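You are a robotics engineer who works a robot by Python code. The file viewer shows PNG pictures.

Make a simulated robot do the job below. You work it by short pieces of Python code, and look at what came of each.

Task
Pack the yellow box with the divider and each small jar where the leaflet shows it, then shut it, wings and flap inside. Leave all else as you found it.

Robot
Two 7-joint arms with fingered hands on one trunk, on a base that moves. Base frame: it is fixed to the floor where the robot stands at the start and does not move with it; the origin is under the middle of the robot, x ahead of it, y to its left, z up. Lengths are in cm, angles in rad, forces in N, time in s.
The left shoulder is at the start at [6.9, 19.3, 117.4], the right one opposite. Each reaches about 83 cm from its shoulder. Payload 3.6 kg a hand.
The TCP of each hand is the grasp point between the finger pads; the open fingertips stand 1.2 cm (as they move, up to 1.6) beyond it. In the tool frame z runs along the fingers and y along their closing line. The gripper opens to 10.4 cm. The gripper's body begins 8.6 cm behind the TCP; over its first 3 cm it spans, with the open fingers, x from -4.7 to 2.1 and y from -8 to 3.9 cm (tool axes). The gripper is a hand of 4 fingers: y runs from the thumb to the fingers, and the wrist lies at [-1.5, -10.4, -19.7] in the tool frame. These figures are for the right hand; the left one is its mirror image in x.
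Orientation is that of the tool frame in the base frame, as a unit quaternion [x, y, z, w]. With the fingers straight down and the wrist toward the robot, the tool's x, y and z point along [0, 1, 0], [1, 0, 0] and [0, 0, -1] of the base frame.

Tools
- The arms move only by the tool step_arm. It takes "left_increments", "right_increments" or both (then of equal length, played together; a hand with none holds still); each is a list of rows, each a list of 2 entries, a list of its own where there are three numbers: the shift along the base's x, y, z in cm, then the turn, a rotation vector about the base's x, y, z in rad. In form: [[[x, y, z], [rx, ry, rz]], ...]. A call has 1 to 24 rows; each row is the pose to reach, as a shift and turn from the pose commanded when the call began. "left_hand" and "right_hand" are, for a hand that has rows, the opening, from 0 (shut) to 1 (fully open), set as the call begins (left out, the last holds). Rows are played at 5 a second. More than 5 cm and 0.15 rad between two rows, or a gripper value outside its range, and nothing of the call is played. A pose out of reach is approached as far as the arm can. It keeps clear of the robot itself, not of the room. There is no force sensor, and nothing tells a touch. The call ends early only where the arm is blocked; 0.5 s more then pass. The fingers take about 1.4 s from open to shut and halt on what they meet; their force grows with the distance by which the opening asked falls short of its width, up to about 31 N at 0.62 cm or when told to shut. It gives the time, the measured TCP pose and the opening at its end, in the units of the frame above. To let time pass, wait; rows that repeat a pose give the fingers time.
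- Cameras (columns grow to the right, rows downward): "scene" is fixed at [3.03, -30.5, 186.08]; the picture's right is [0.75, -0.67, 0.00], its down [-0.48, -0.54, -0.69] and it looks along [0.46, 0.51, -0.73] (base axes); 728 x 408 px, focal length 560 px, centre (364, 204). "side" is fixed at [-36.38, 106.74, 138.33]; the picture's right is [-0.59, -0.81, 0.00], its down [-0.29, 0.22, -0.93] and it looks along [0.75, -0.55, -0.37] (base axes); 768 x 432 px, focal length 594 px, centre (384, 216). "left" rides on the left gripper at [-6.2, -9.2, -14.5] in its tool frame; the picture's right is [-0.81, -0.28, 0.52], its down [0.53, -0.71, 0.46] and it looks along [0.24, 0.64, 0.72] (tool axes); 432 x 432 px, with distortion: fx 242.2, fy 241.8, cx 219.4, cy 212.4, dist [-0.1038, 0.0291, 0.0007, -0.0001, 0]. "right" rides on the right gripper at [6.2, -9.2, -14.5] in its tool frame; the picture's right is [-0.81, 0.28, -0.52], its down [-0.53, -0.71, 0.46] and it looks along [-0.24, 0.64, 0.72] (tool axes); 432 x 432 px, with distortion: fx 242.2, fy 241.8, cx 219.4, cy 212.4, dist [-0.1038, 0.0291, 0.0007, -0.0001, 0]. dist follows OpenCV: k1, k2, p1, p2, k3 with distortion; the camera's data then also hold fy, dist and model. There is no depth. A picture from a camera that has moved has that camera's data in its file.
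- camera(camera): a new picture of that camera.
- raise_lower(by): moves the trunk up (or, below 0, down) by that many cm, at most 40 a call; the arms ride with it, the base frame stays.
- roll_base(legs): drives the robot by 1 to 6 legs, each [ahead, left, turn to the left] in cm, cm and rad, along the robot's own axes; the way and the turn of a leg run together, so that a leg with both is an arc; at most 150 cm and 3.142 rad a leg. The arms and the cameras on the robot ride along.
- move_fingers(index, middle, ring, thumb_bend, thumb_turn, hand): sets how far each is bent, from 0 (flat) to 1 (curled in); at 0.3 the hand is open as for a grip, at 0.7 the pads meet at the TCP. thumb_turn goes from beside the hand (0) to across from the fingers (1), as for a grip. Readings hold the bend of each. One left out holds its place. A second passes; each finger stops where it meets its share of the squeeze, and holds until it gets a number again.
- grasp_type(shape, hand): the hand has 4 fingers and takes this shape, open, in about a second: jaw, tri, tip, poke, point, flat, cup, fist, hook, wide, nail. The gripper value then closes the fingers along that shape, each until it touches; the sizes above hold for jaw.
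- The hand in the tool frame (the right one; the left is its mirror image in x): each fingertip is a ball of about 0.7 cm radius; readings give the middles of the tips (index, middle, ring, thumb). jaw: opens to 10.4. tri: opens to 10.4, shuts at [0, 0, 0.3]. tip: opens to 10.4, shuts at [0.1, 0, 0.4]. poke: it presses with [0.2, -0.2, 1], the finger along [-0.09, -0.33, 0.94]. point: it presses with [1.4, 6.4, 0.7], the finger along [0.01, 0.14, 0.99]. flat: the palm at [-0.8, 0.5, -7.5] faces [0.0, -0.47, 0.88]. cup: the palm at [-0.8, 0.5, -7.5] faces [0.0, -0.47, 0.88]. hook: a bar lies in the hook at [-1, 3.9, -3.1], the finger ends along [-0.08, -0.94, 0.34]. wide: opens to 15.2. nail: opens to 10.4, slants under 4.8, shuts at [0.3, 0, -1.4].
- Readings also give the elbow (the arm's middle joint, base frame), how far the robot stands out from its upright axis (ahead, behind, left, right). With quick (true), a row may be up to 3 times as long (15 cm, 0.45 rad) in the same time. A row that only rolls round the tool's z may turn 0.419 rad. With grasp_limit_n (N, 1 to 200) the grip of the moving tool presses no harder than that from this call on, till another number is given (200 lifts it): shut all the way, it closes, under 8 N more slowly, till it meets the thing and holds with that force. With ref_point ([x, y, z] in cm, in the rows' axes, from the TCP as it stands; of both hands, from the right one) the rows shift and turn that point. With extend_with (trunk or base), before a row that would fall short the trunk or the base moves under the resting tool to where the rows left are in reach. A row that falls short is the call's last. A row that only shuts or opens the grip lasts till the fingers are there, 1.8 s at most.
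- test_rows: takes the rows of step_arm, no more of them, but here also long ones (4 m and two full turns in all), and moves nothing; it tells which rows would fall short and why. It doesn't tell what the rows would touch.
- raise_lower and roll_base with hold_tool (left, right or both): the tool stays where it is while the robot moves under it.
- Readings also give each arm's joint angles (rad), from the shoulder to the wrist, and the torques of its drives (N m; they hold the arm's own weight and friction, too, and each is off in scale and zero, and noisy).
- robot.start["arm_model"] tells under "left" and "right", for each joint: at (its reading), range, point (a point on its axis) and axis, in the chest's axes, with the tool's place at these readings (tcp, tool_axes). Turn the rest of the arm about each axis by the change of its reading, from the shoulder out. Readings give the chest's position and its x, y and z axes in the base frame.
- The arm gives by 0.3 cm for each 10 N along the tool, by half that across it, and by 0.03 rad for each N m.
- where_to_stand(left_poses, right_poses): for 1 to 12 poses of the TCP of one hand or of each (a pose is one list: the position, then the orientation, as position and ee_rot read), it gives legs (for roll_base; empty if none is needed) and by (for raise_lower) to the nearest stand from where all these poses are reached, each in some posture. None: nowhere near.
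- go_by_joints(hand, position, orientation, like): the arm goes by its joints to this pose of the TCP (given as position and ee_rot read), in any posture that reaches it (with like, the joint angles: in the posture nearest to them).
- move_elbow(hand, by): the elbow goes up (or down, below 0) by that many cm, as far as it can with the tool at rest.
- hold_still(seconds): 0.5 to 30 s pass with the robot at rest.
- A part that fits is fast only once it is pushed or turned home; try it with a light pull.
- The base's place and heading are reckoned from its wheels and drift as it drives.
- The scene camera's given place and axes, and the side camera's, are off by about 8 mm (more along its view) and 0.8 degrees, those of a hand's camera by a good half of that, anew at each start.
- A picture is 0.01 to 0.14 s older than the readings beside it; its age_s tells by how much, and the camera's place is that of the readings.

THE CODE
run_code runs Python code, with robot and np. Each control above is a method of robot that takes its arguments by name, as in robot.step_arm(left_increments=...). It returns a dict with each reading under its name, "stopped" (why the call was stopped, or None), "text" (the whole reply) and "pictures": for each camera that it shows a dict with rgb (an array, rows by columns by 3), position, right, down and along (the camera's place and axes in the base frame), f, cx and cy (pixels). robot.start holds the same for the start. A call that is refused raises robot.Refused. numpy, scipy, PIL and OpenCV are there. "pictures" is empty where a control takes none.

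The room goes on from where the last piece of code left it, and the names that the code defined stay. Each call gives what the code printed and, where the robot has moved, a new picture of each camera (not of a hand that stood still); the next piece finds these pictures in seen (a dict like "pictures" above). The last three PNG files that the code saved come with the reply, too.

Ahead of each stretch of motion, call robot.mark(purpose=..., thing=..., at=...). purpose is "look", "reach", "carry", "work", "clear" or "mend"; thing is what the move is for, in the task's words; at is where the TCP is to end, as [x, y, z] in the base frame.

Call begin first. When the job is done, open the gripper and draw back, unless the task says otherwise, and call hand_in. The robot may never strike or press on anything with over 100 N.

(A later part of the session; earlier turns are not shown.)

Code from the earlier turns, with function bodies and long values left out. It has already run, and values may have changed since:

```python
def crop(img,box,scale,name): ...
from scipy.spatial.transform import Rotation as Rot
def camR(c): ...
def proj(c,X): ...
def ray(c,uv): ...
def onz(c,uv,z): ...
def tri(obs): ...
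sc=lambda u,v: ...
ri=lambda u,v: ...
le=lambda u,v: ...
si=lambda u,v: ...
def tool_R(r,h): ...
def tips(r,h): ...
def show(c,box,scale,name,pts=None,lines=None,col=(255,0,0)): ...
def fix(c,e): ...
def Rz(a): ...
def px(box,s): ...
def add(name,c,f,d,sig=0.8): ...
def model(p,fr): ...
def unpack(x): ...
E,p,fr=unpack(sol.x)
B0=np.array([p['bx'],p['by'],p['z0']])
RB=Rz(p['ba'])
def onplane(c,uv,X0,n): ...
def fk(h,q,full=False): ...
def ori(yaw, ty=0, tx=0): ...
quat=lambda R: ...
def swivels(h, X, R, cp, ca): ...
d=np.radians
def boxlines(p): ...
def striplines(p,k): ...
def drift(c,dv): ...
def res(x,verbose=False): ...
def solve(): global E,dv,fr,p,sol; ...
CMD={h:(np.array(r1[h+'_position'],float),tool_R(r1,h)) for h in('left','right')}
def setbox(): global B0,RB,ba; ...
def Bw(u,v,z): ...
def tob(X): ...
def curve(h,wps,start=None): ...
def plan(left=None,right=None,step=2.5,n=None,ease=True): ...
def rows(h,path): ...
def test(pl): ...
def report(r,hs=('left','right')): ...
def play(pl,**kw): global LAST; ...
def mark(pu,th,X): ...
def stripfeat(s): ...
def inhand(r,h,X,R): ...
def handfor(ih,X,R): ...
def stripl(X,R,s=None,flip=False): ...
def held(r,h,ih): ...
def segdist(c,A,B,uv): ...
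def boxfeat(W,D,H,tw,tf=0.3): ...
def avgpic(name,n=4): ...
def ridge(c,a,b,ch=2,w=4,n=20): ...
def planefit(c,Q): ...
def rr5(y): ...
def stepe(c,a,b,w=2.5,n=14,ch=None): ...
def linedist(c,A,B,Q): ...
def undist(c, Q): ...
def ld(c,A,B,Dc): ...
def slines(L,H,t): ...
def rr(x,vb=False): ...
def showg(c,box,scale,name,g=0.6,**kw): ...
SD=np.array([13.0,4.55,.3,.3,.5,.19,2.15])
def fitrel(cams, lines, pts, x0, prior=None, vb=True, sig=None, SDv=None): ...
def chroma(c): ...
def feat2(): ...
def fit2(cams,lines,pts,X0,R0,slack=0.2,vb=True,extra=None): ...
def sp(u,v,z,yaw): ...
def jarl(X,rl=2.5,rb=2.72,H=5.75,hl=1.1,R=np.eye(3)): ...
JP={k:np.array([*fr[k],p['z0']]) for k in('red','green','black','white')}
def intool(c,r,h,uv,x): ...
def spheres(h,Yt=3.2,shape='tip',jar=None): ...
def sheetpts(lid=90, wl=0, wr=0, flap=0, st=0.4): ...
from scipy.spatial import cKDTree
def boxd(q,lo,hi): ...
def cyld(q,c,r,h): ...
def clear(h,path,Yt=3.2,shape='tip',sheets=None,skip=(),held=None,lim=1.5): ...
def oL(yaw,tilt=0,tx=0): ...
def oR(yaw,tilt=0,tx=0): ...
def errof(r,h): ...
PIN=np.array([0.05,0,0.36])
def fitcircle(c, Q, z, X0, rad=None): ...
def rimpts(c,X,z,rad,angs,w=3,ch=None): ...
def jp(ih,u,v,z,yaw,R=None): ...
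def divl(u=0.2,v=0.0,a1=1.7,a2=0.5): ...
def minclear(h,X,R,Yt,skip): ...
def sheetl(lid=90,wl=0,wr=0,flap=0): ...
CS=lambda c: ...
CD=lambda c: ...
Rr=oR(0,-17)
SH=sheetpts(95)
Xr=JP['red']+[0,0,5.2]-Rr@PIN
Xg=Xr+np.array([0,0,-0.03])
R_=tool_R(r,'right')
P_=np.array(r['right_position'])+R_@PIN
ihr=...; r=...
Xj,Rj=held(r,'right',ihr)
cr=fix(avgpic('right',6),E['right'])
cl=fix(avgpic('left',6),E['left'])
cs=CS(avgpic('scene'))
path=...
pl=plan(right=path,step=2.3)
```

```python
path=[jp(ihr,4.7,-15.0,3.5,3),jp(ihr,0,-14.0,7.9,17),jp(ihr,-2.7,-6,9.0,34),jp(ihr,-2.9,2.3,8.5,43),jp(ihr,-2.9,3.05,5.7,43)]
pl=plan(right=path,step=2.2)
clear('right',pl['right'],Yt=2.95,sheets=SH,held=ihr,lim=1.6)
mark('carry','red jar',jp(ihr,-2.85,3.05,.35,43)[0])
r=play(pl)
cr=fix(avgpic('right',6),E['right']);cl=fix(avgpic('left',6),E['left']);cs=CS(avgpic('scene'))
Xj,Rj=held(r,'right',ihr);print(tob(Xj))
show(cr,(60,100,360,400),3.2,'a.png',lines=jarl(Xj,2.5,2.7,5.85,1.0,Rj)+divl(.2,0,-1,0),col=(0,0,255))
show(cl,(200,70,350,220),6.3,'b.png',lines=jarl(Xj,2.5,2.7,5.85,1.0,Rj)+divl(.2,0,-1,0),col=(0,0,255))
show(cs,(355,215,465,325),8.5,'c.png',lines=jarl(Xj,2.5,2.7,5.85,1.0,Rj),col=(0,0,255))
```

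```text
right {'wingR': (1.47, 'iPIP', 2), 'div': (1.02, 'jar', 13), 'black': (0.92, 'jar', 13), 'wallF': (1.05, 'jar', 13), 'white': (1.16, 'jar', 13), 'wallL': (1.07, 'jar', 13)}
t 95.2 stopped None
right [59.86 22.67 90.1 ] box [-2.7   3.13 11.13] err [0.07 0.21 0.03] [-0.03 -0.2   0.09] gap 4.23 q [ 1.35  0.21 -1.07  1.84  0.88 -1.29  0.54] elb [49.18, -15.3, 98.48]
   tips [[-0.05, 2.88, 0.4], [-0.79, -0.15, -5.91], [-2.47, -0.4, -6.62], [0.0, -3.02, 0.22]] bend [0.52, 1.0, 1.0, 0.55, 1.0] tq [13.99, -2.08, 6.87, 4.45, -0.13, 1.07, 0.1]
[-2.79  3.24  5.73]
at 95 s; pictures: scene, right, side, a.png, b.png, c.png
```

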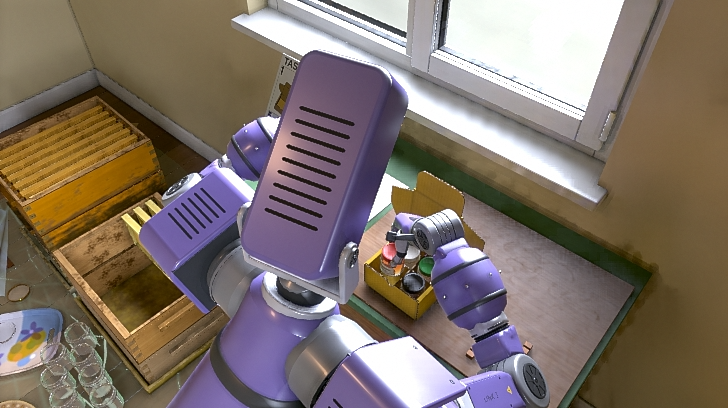

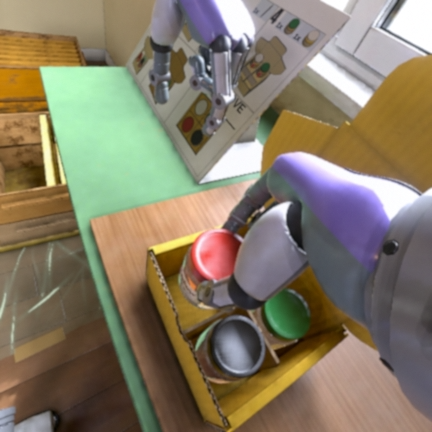

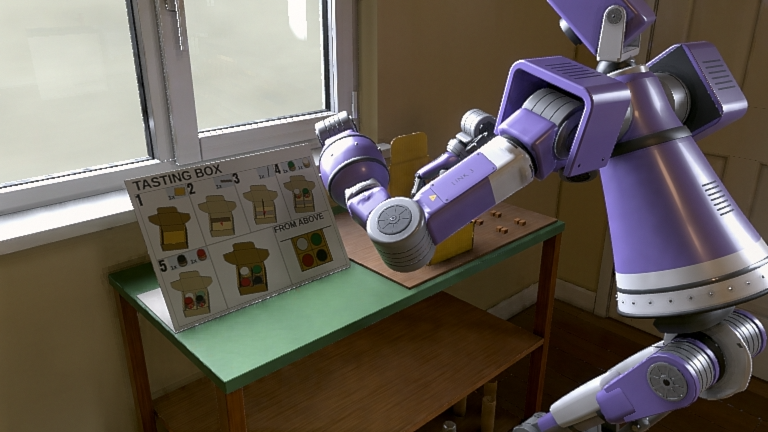

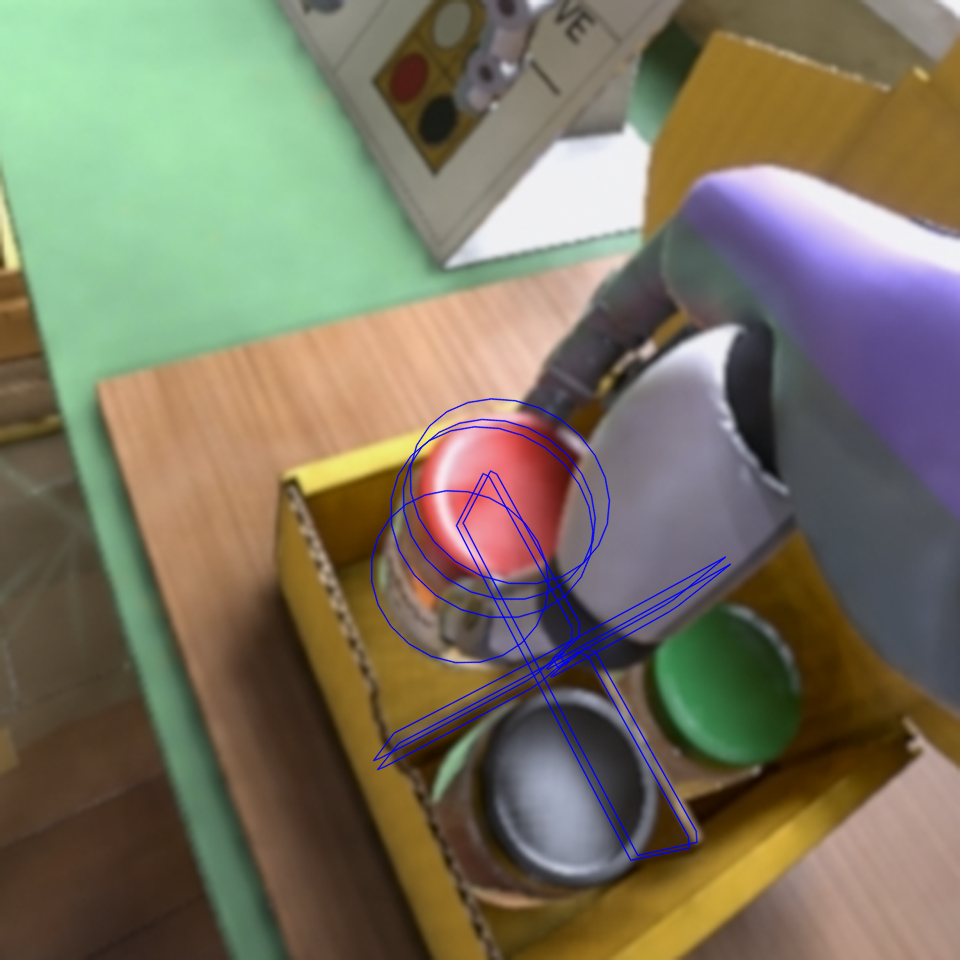

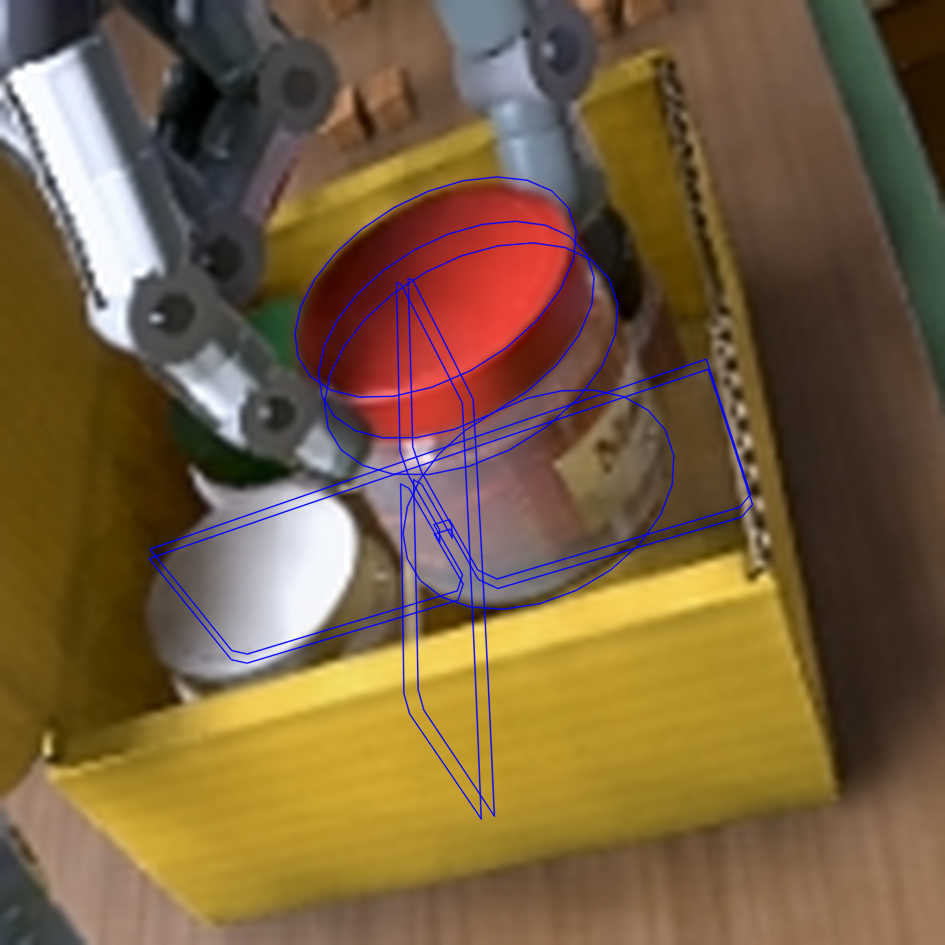

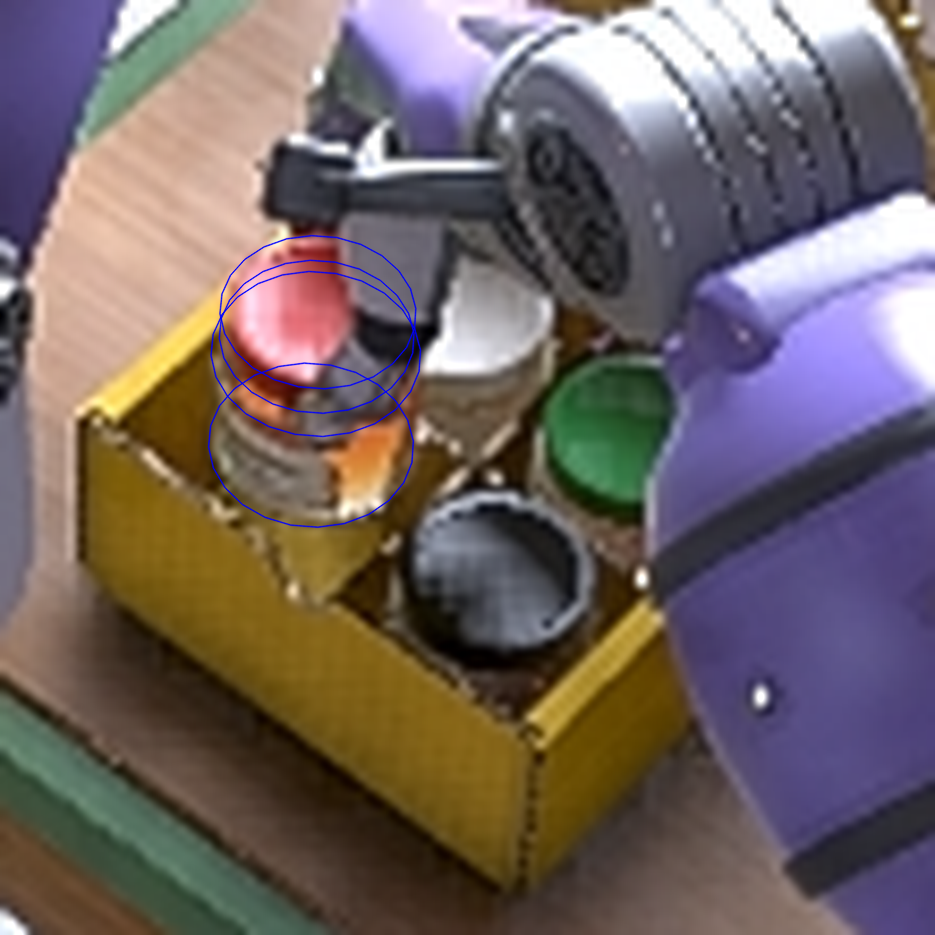

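```python
showg(cr,(150,290,230,370),12,'a.png',g=0.6)
showg(cl,(285,100,335,170),14,'b.png',g=0.7)
showg(cr,(230,310,320,390),11,'c.png',g=0.6)
print(tob(cr['position']),tob(cl['position']))
```

```text
[-11.3   -2.36  27.51] [-8.17 24.87 27.86]
at 95 s; pictures: a.png, b.png, c.png
```

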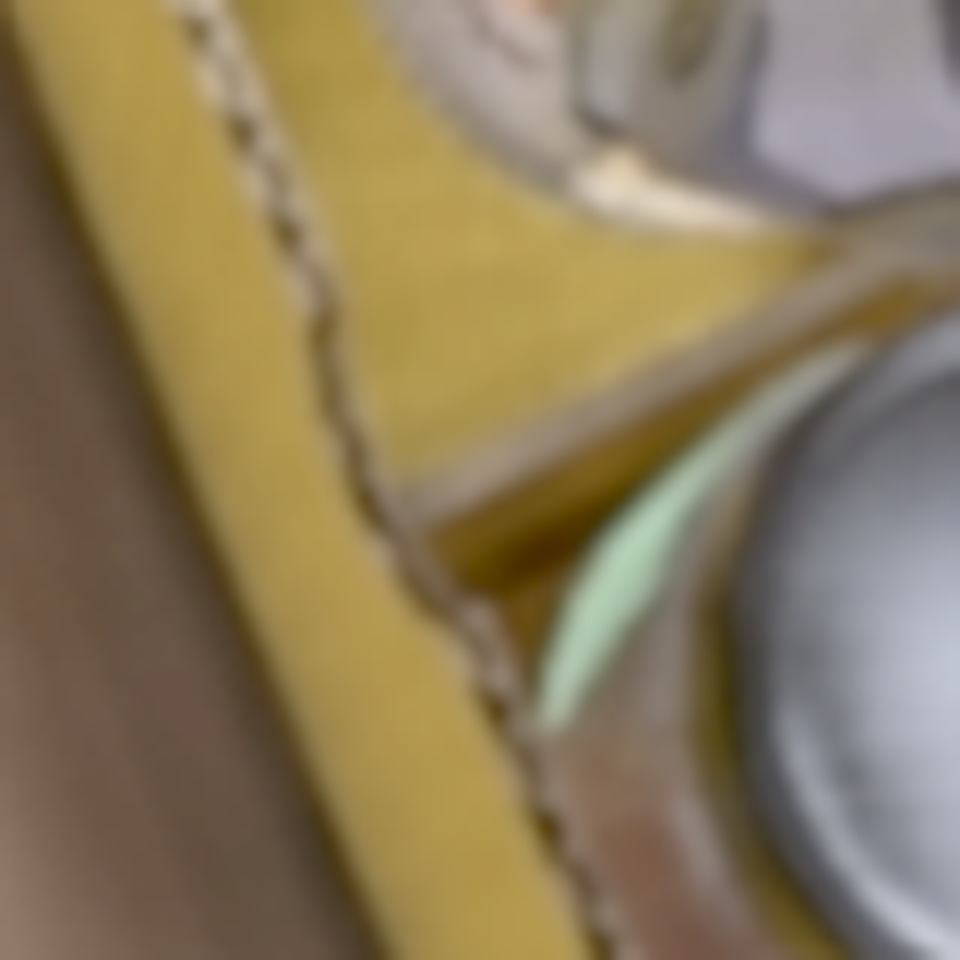

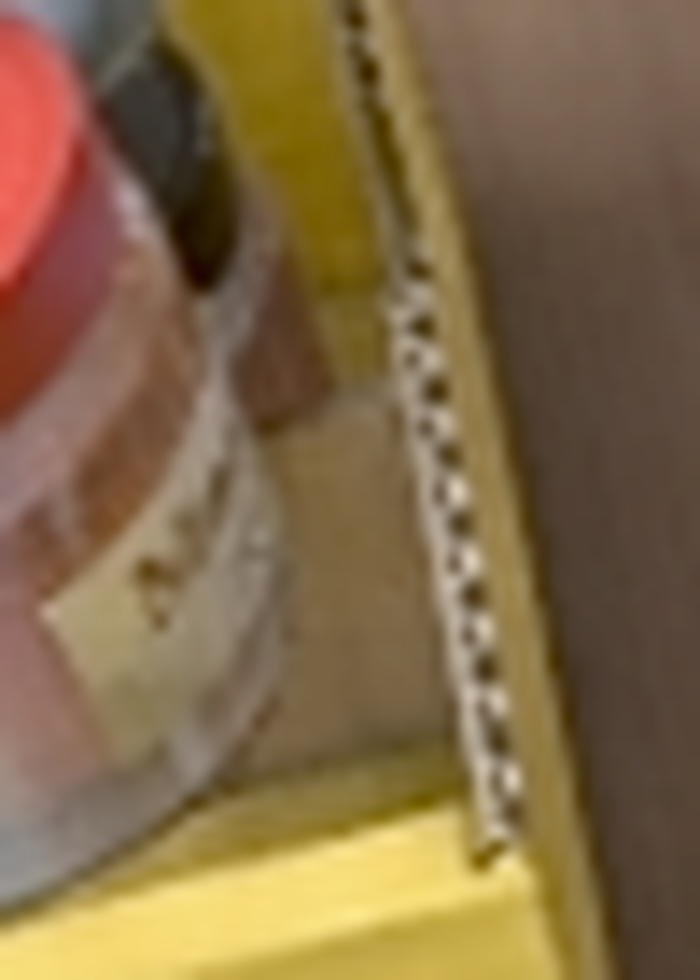

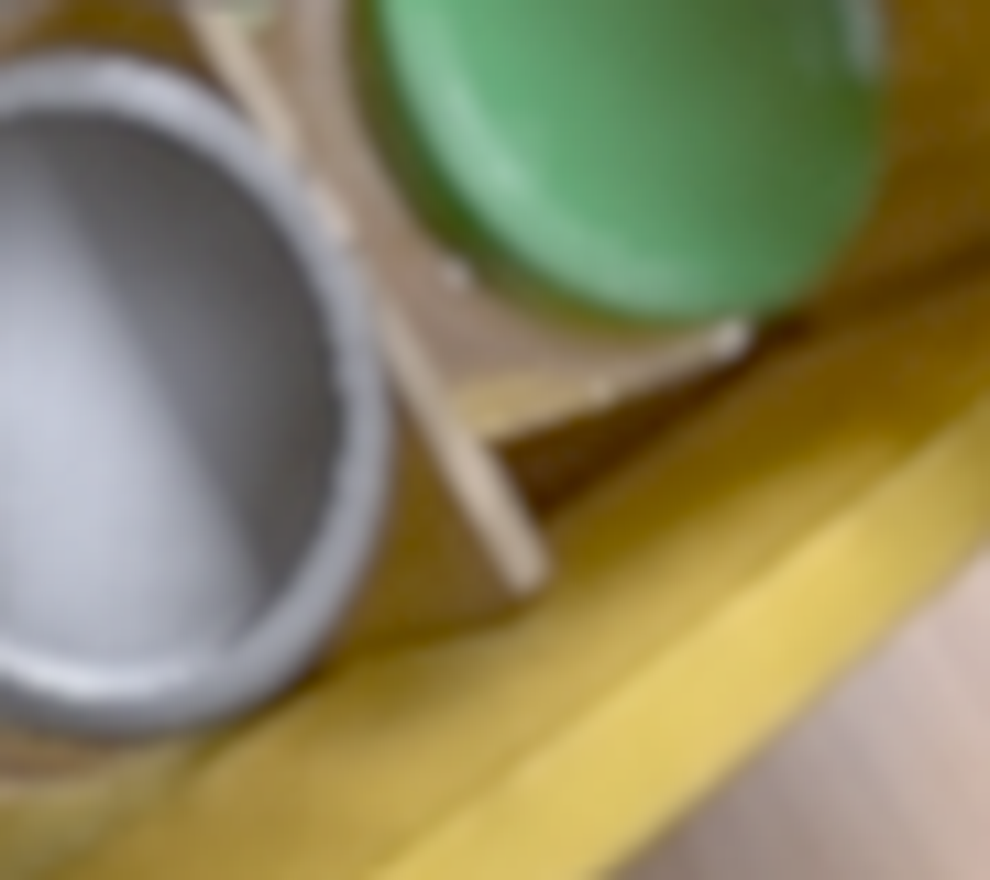

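```python
z0=B0[2]
A=px((150,290),12);C=px((230,310),11);Bq=px((285,100),14)
def P(c,q,z): return tob(onz(c,q,z0+z))
print('strip2 top',P(cr,A(425,512),4.85),P(cr,A(650,395),4.85),P(cr,A(880,272),4.85))
print('strip1 top',P(cr,C(215,30),4.85),P(cr,C(420,380),4.85),P(cr,C(500,520),4.85),'end',P(cr,C(537,588),4.45))
print('wallR inner top',P(cr,C(390,880),7.05),P(cr,C(700,620),7.05),P(cr,C(985,400),7.05),'outer',P(cr,C(610,880),7.05),P(cr,C(985,550),7.05))
print('front wall top inner',P(cr,A(215,10),7.05),P(cr,A(335,280),7.05),P(cr,A(560,760),7.05),P(cr,A(640,950),7.05),'outer',P(cr,A(168,10),7.05),P(cr,A(300,300),7.05),P(cr,A(595,950),7.05))
print('L: strip2 corner',P(cl,Bq(388,392),4.85),'wall inner',P(cl,Bq(392,330),7.05),P(cl,Bq(440,620),7.05),P(cl,Bq(478,830),7.05),'outer',P(cl,Bq(432,330),7.05),P(cl,Bq(525,830),7.05))
print('L: strip2 bottom edge',P(cl,Bq(450,740),.3),P(cl,Bq(250,795),.3))
print(SD)
```

```text
strip2 top [-6.24 -0.22  4.85] [-4.34 -0.23  4.85] [-2.23 -0.23  4.85]
strip1 top [ 0.18 -1.41  4.85] [ 0.2  -4.71  4.85] [ 0.19 -5.95  4.85] end [ 0.37 -6.6   4.45]
wallR inner top [-3.08 -7.03  7.05] [ 0.11 -6.99  7.05] [ 3.45 -7.09  7.05] outer [-1.61 -7.92  7.05] [ 2.65 -7.91  7.05]
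front wall top inner [-6.63  3.24  7.05] [-6.63  1.19  7.05] [-6.61 -2.18  7.05] [-6.66 -3.38  7.05] outer [-6.93  3.37  7.05] [-6.9   1.17  7.05] [-6.91 -3.25  7.05]
L: strip2 corner [-6.35  0.07  4.85] wall inner [-6.66  1.75  7.05] [-6.56  5.07  7.05] [-6.54  7.24  7.05] outer [-6.96  1.91  7.05] [-6.86  7.36  7.05]
L: strip2 bottom edge [-5.91  0.28  0.3 ] [-3.89  0.24  0.3 ]
[13.    4.55  0.3   0.3   0.5   0.19  2.15]
at 95 s; pictures: none, as the robot has not moved
```

```python
pl=plan(right=[jp(ihr,-3.05,2.97,4.4,43),jp(ihr,-3.05,2.95,1.2,43)],n=5)
pl['right']+=[jp(ihr,-2.9,2.9,0.65,43),jp(ihr,-2.62,2.88,0.52,43),jp(ihr,-2.58,2.88,0.40,43)]
r=play(pl)
cr=fix(avgpic('right',6),E['right']);cl=fix(avgpic('left',6),E['left']);cs=CS(avgpic('scene'))
Xj,Rj=held(r,'right',ihr);print(tob(Xj))
showg(cr,(90,170,370,432),3.4,'a.png',g=.75)
showg(cl,(200,70,350,220),6.3,'b.png',g=.8,lines=jarl(Xj,2.5,2.7,5.85,1.0,Rj)[:2],col=(0,0,255))
show(cs,(355,215,465,325),8.5,'c.png')
```

```text
t 97.1 stopped None
right [60.2  22.51 84.72] box [-2.38  2.93  5.75] err [ 0.07  0.18 -0.05] [-0.03 -0.2   0.09] gap 4.23 q [ 1.27  0.23 -1.11  1.77  0.83 -1.18  0.47] elb [47.44, -15.69, 96.39]
   tips [[-0.05, 2.88, 0.4], [-0.79, -0.15, -5.91], [-2.47, -0.4, -6.62], [0.0, -3.02, 0.22]] bend [0.52, 1.0, 1.0, 0.55, 1.0] tq [13.71, -2.65, 6.04, 4.16, 0.03, 0.84, 0.0]
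[-2.47  3.05  0.35]
at 97 s; pictures: scene, right, side, a.png, b.png, c.png
```

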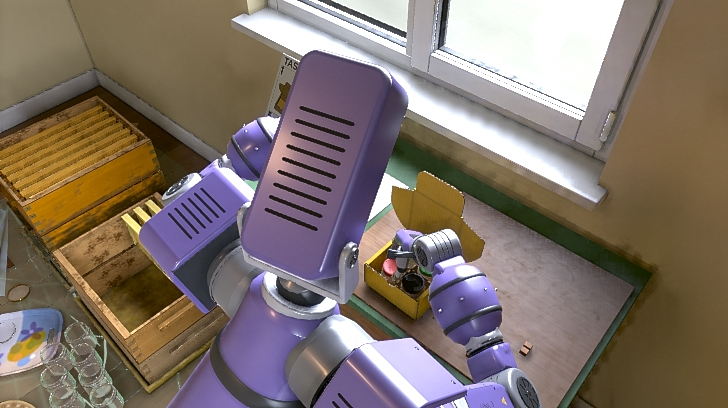

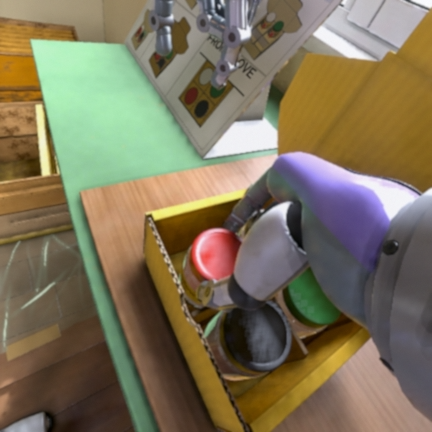

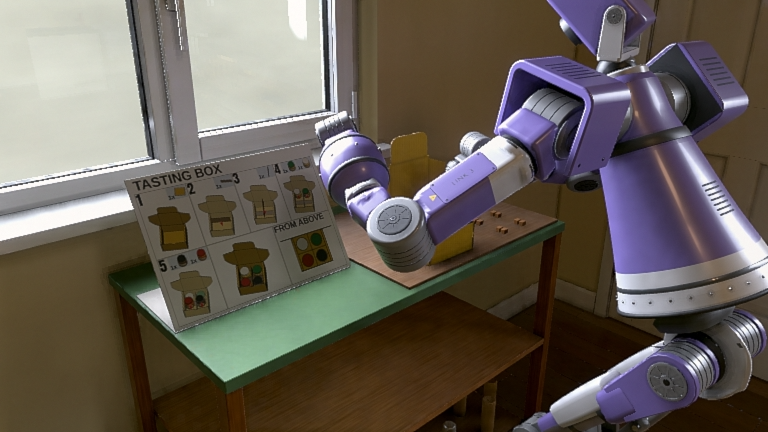

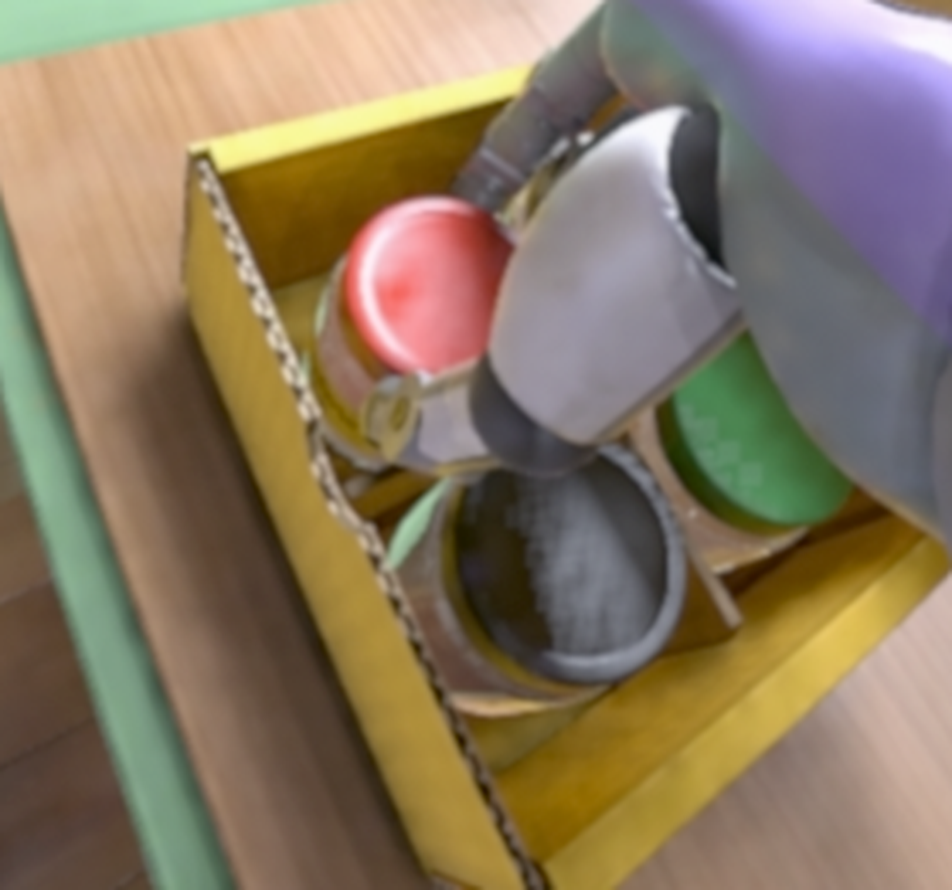

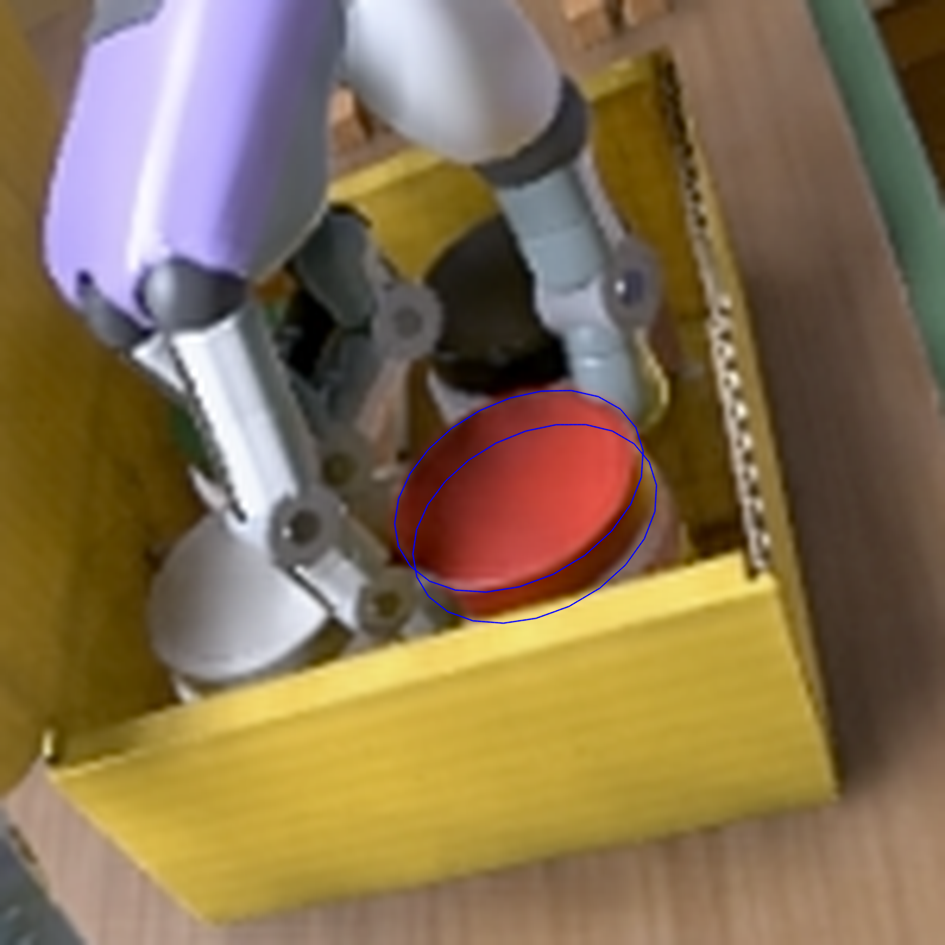

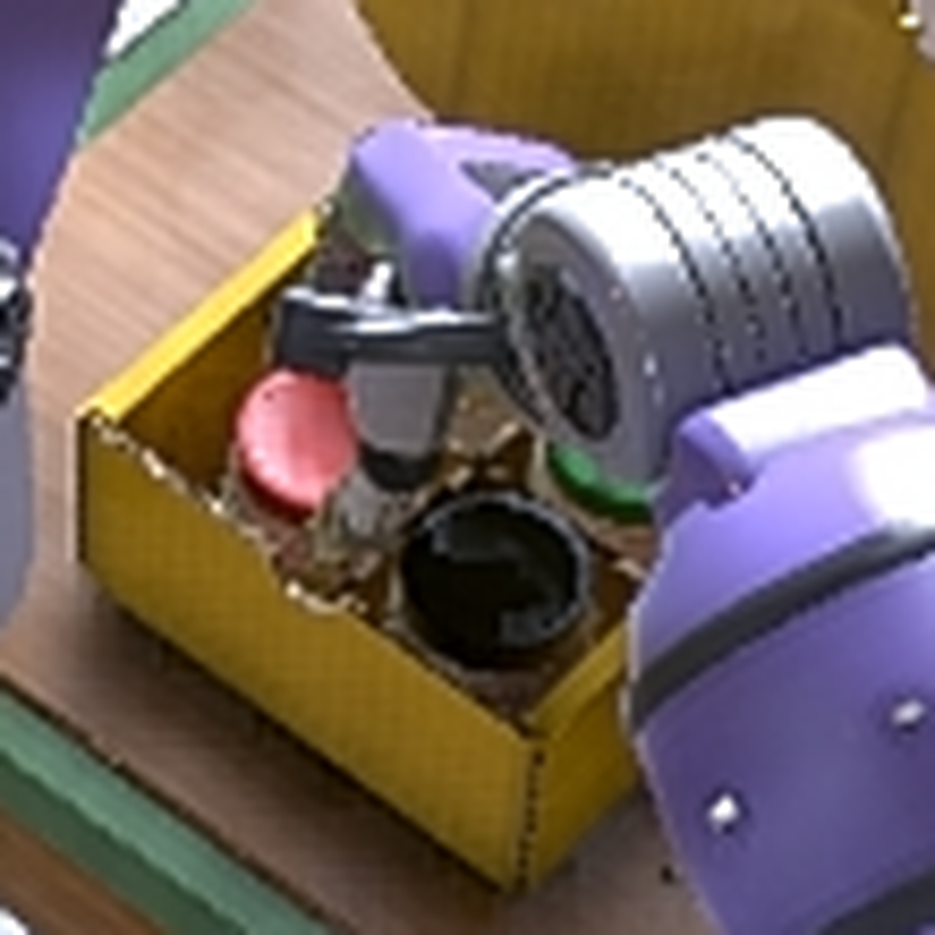

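```python
X0,R0=CMD['right']
Xu=X0+np.array([0,0,4.8])
mark('clear','red jar',Xu)
r=play({'right':[CMD['right']]},right_hand=0.50)
r=play(plan(right=[(Xu,R0)],n=3,ease=False))
JP['red']=Bw(-2.5,3.05,.3)
cr=fix(avgpic('right',6),E['right']);cl=fix(avgpic('left',6),E['left']);cs=CS(avgpic('scene'))
showg(cr,(120,200,352,432),4,'a.png',g=.75)
showg(cl,(200,70,350,220),6.3,'b.png',g=.8)
show(cs,(355,165,495,325),6,'c.png')
```

```text
t 98.4 stopped None
right [60.2  22.52 84.77] box [-2.38  2.94  5.8 ] err [ 0.07  0.19 -0.  ] [-0.03 -0.2   0.09] gap 5.22 q [ 1.27  0.23 -1.11  1.77  0.83 -1.18  0.47] elb [47.44, -15.69, 96.39]
   tips [[0.01, 3.28, 0.39], [-0.84, -0.4, -5.26], [-2.57, -0.52, -6.1], [-0.07, -3.4, 0.25]] bend [0.49, 0.96, 0.99, 0.5, 1.0] tq [13.2, -1.96, 5.9, 3.91, -0.04, 0.72, 0.02]
t 99.6 stopped None
right [60.21 22.49 89.62] box [-2.37  2.91 10.65] err [0.08 0.16 0.05] [-0.03 -0.2   0.09] gap 5.22 q [ 1.34  0.22 -1.06  1.83  0.87 -1.28  0.52] elb [49.07, -16.0, 97.97]
   tips [[0.01, 3.28, 0.39], [-0.81, -0.37, -4.63], [-2.45, -0.73, -5.53], [-0.07, -3.4, 0.25]] bend [0.5, 0.93, 0.95, 0.5, 1.0] tq [13.96, -2.39, 6.27, 3.89, 0.0, 0.66, 0.01]
at 100 s; pictures: scene, right, side, a.png, b.png, c.png
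```

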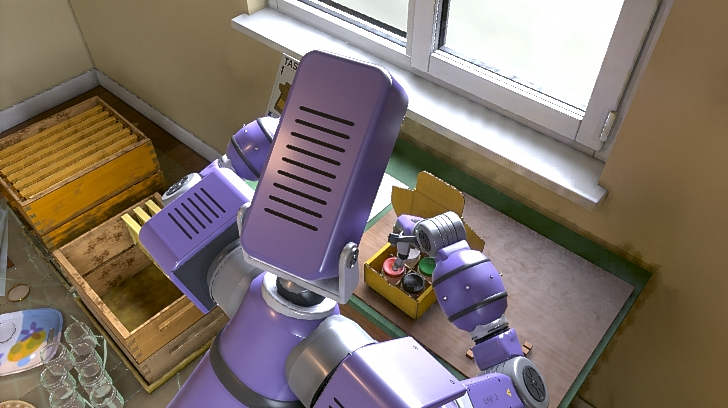

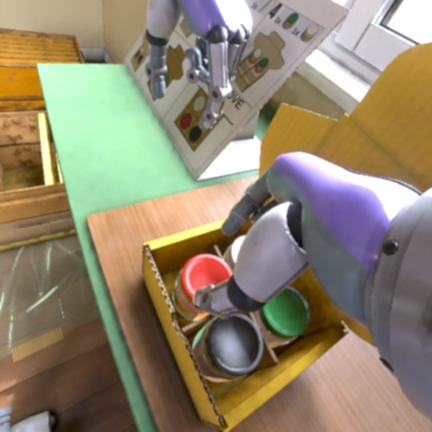

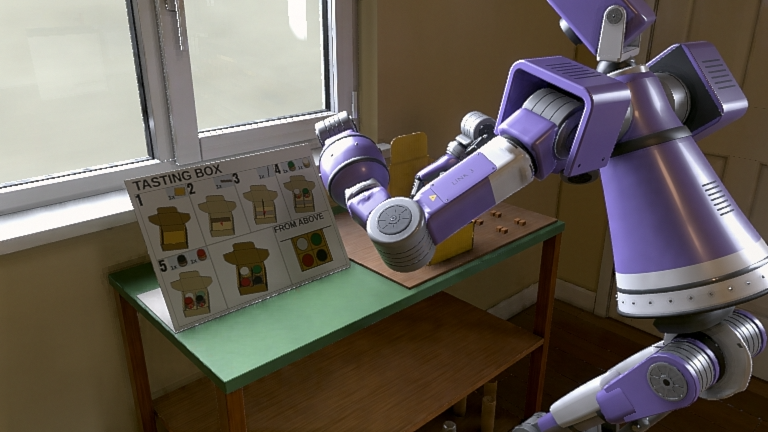

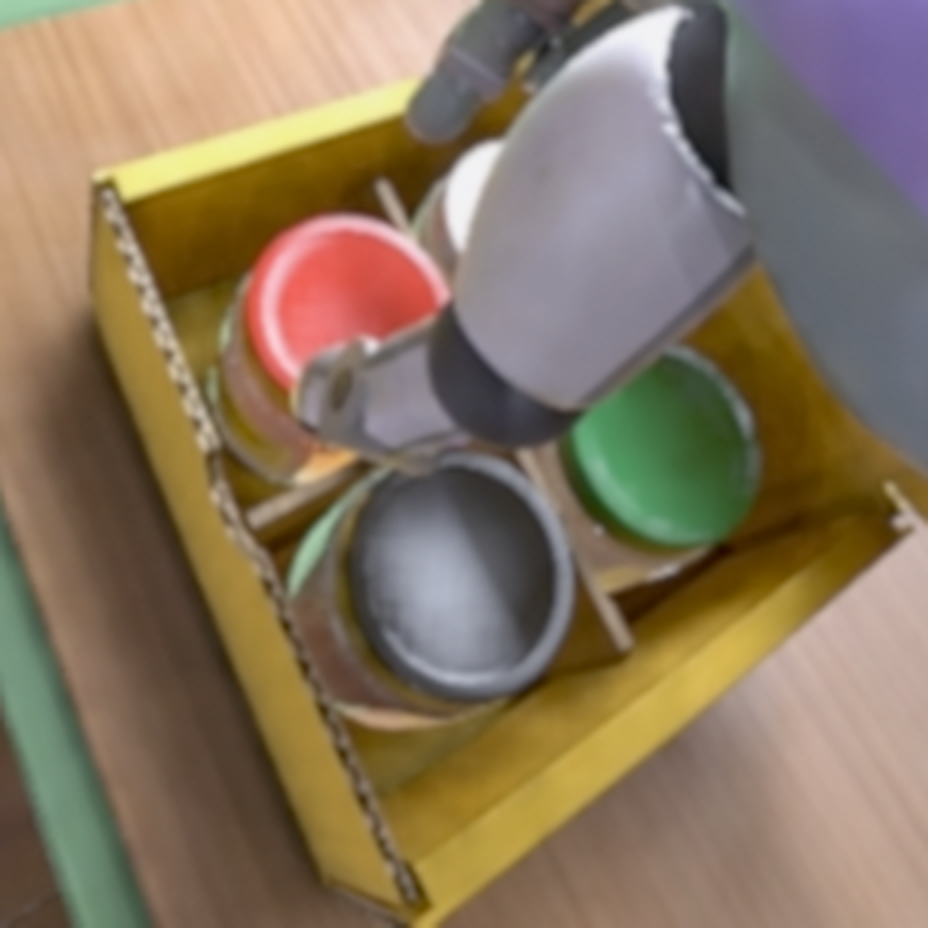

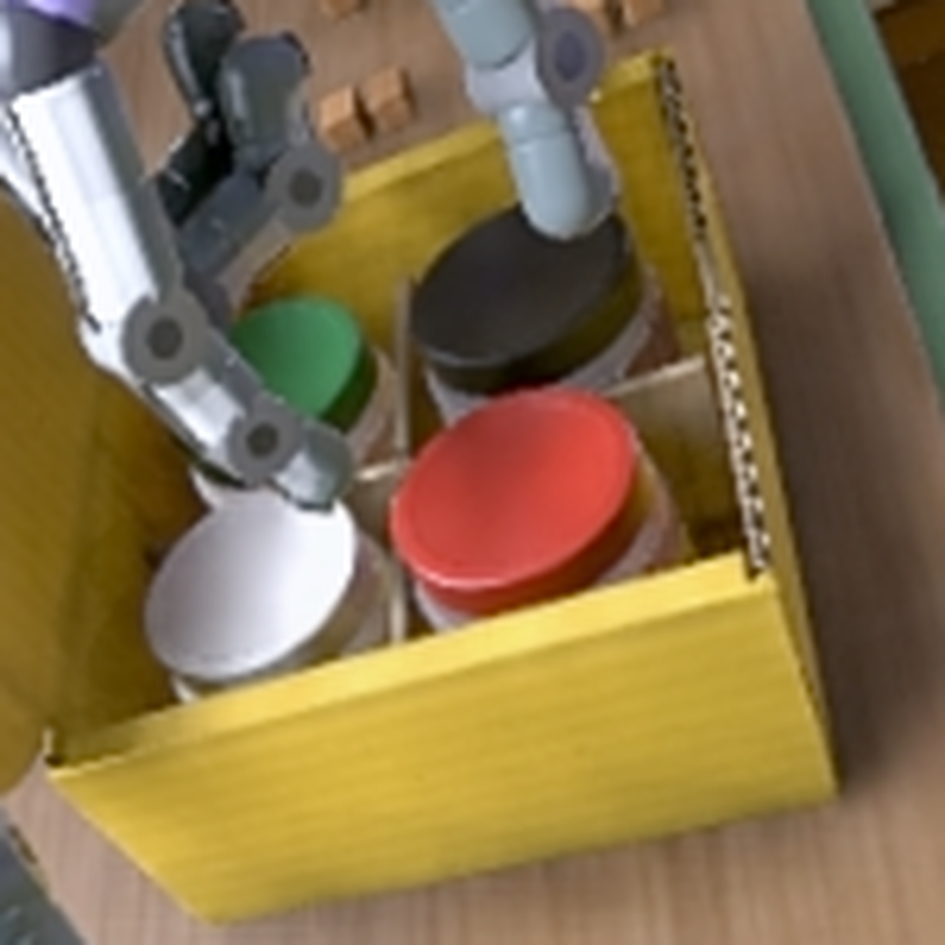

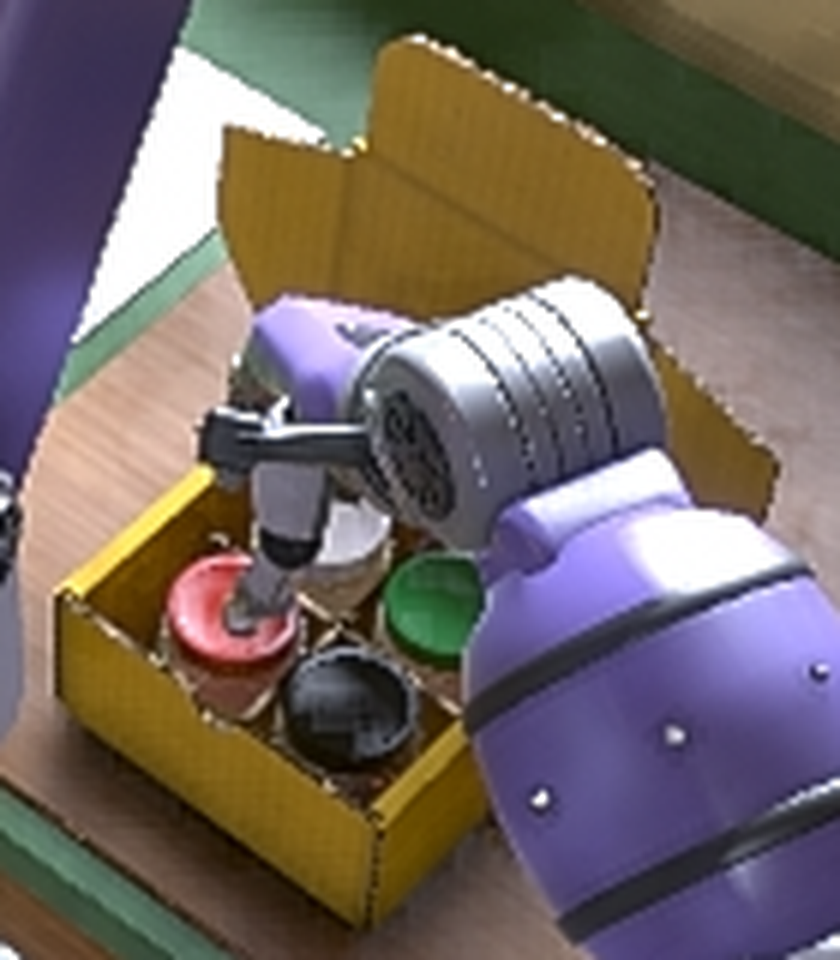

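```python
Rt=tool_R(r,'right');Xt=np.array(r['right_position'])
def movecam(c,X0,R0,X1,R1):
    c2=dict(c);M=R1@R0.T
    for k in('right','down','along'): c2[k]=M@np.array(c[k])
    c2['position']=X1+M@(np.array(c['position'])-X0);return c2
ch=movecam(cr,Xt,Rt,np.array([72.38,5.88,88.37]),Rot.from_rotvec(np.radians([-.22,.03,-.15])).as_matrix()@Rr)
O_=np.array([6.85,0,7.15])
def lidf(th):
    a=d(th);return np.array([-np.cos(a),0,np.sin(a)]),np.array([-np.sin(a),0,-np.cos(a)])
def onlid(c,q,th,off=0.15):
    e1,n=lidf(th);p0=tob(np.array(c['position']));p1=tob(onz(c,q,c['position'][2]-5)) 
    dr=p1-p0;t=((O_+off*n-p0)@n)/(dr@n);P=p0+t*dr-O_;return np.array([P[1],P@e1])
for q in [(255,188),(478,368),(437,493),(400,512),(350,527),(300,532),(275,528),(253,515),(248,155),(230,143)]:
    print(q,onlid(ch,np.array(q)/2.2,95))
for yw,tl in((0,-55),(0,-45),(-10,-50),(10,-55)):
    print(yw,tl)
    R_,L_=oR(yw,tl),oL(-yw,tl)
    test({'right':[(Bw(4.7,-11.4,12.7),R_),(Bw(-0.8,-7.3,13),R_),(Bw(-4.1,-7.3,8.4),R_)],'left':[(Bw(4.7,11.4,12.7),L_),(Bw(-0.8,7.3,13),L_),(Bw(-4.1,7.3,8.4),L_)]})
print([ (j['range']) for j in robot.start['arm_model']['right']['joints']] if 'joints' in robot.start['arm_model']['right'] else robot.start['arm_model']['right'])
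```

```text
(255, 188) [-6.64 12.61]
(478, 368) [-12.46  10.45]
(437, 493) [-12.57   5.75]
(400, 512) [-11.68   4.22]
(350, 527) [-10.17   2.38]
(300, 532) [-8.37  0.85]
(275, 528) [-7.37  0.43]
(253, 515) [-6.47  0.66]
(248, 155) [-6.47 13.25]
(230, 143) [-6.05 13.35]
0 -55
every row is in reach
left fingertips at the last pose, as now bent (base frame): [[61.4, 26.8, 87.3], [57.1, 31.0, 89.5], [56.6, 32.6, 88.6], [54.5, 26.1, 87.3]]
right fingertips at the last pose, as now bent (base frame): [[62.8, 13.0, 87.2], [59.7, 7.9, 89.4], [59.6, 6.2, 88.5], [56.2, 12.1, 87.2]]
0 -45
every row is in reach
left fingertips at the last pose, as now bent (base frame): [[61.4, 26.8, 87.2], [57.1, 30.6, 90.2], [56.6, 32.3, 89.6], [54.5, 26.1, 87.3]]
right fingertips at the last pose, as now bent (base frame): [[62.8, 12.9, 87.1], [59.6, 8.4, 90.1], [59.5, 6.5, 89.6], [56.2, 12.1, 87.2]]
-10 -50
every row is in reach
left fingertips at the last pose, as now bent (base frame): [[61.3, 27.4, 87.3], [56.4, 30.6, 89.8], [55.6, 32.1, 89.1], [54.7, 25.5, 87.3]]
right fingertips at the last pose, as now bent (base frame): [[62.9, 12.4, 87.1], [58.9, 8.2, 89.8], [58.5, 6.4, 89.1], [56.2, 12.7, 87.2]]
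10 -55
every row is in reach
left fingertips at the last pose, as now bent (base frame): [[61.3, 26.2, 87.3], [57.8, 31.1, 89.5], [57.6, 32.7, 88.6], [54.4, 26.7, 87.3]]
right fingertips at the last pose, as now bent (base frame): [[62.7, 13.5, 87.2], [60.4, 8.0, 89.4], [60.6, 6.3, 88.6], [56.3, 11.5, 87.2]]
{'at': [0.78156, -0.03299, -0.36146, 2.32827, -0.16528, -2.00748, 0.26145], 'range': [[-1.15192, 2.96706], [-0.40143, 2.56563], [-2.56563, 2.56563], [0.03491, 2.51327], [-2.86234, 2.86234], [-2.00713, 2.00713], [-3.00197, 3.00197]], 'point': [[2.0, -12.46, 0.0], [2.0, -19.26, 0.0], [8.59, -18.95, -6.64], [25.88, -17.2, -20.19], [28.62, -14.27, -11.4], [28.47, -9.68, 7.64], [33.44, -9.68, 5.28]], 'axis': [[0.0, -1.0, 0.0], [-0.7099, 0.0, -0.7043], [0.704, 0.0329, -0.7095], [0.2727, -0.9349, 0.2273], [-0.0072, 0.2342, 0.9722], [0.1107, -0.966, 0.2336], [0.9036, 0.0, -0.4283]], 'slides': [False, False, False, False, False, False, False], 'tcp': [46.88, -8.18, -4.99], 'tool_axes': [[0.0, 1.0, 0.0], [0.8859, -0.0001, 0.4639], [0.4639, 0.0, -0.8859]]}
at 100 s; pictures: scene, side
```

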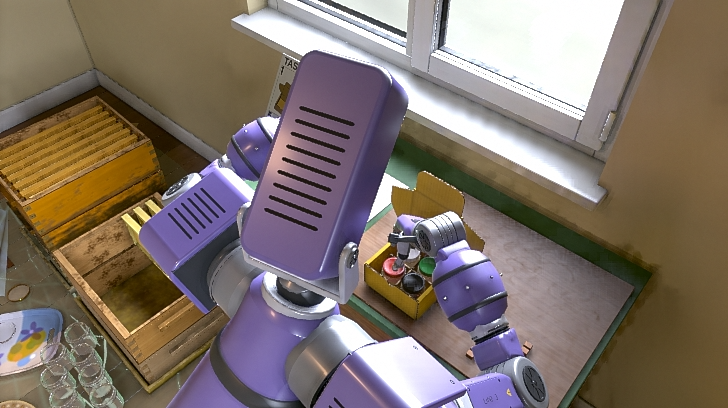

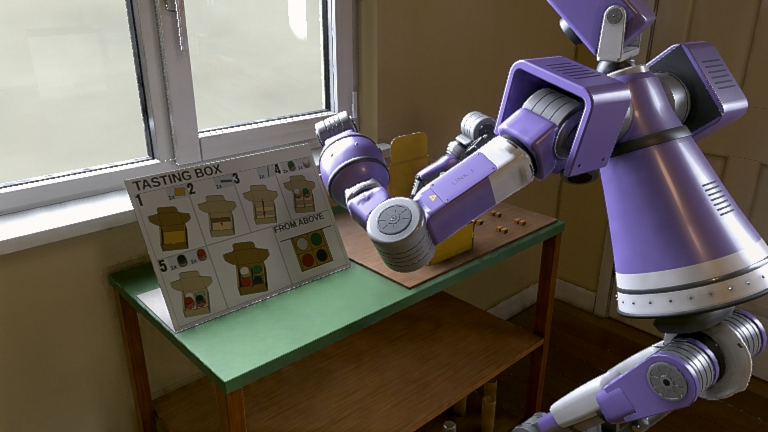

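```python
WING=[(0,.6),(.9,.45),(1.9,.85),(3.7,2.4),(5.2,4.2),(6.1,5.75),(6.05,10.45),(0.2,12.6),(0,12.6)]
SH=sheetpts(95)
HV=6.42
ev=np.array([0,1.,0])
def wingP(sg,th,ph,w,s,off=0.86):
    e1,n=lidf(th);a=d(ph);ew=sg*ev*np.cos(a)+n*np.sin(a);nw=n*np.cos(a)-sg*ev*np.sin(a)
    return O_+np.array([0.05,0,0])+sg*HV*ev+s*e1+w*ew-off*nw
TIP={'right':np.array([0.01,4.21,0.34]),'left':np.array([-0.01,4.21,0.34])}
def attip(h,P,R): return (Bw(*P)-R@TIP[h],R)
RW,LW=oR(0,-50),oL(0,-50)
def wpose(h,th,ph,s=5.8,off=.86,w=None):
    return attip(h,wingP(1 if h=='left' else -1,th,ph,5.1-1.1*ph/90 if w is None else w,s,off),LW if h=='left' else RW)
PR=wpose('right',95,0,off=1.5);PL=wpose('left',95,0,off=1.5)
print(tob(PR[0]),tob(PL[0]))
pa=plan(right=[(Bw(-2.8,-4,12.6),oR(32,-26)),(Bw(-1,-13.2,13.4),oR(12,-42)),(Bw(3.9,-14.8,13.2),oR(1,-50)),(Bw(5.0,-13.0,12.9),RW),PR],
        left=[(Bw(2.6,17.5,13.5),oL(-38,-22)),(Bw(4.6,15.2,13.2),oL(-10,-43)),(Bw(5.0,13.0,12.9),LW),PL],step=2.6)
print(len(pa['right']))
clear('right',pa['right'],Yt=4.2,sheets=SH,lim=2.5);clear('left',pa['left'],Yt=4.2,sheets=SH,lim=4)
for ph in (0,20,45,70,90):
    S_=sheetpts(95,0,ph)
    X,R=wpose('right',95,ph)
    D={n:round(float(cKDTree(S_['wingR']).query(tob(X+R@c))[0]-.15-rr),2) for n,c,rr in spheres('right',4.21,'tip')}
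    print(ph,{k:v for k,v in D.items() if v<1.5})
clear('right',[wpose('right',45,91)],Yt=4.2,sheets=sheetpts(45,91,91),lim=2.5)
test(pa)
```

```text
[  4.69 -11.79  13.01] [ 4.69 11.79 13.01]
16
right {'wingR': (0.67, 'itip', 15)}
left {'wingL': (0.67, 'itip', 15)}
0 {'itip': 0.05, 'iDIP': 0.2, 'iPIP': 0.84}
20 {'itip': -0.01, 'iDIP': 0.44, 'iPIP': 1.13}
45 {'itip': -0.08, 'iDIP': 0.64}
70 {'itip': -0.11, 'iDIP': 0.7}
90 {'itip': -0.15, 'iDIP': 0.62}
right {'lid': (2.22, 'iDIP', 0), 'wingR': (-0.13, 'itip', 0), 'wallR': (0.76, 'itip', 0), 'wallF': (1.26, 'ttip', 0)}
every row is in reach
left fingertips at the last pose, as now bent (base frame): [[69.6, 32.3, 91.9], [65.3, 36.3, 94.5], [64.8, 37.9, 93.7], [62.7, 31.6, 91.9]]
right fingertips at the last pose, as now bent (base frame): [[72.1, 9.5, 91.7], [68.9, 4.7, 94.4], [68.8, 2.9, 93.7], [65.4, 8.6, 91.8]]
at 100 s; pictures: scene, side
```

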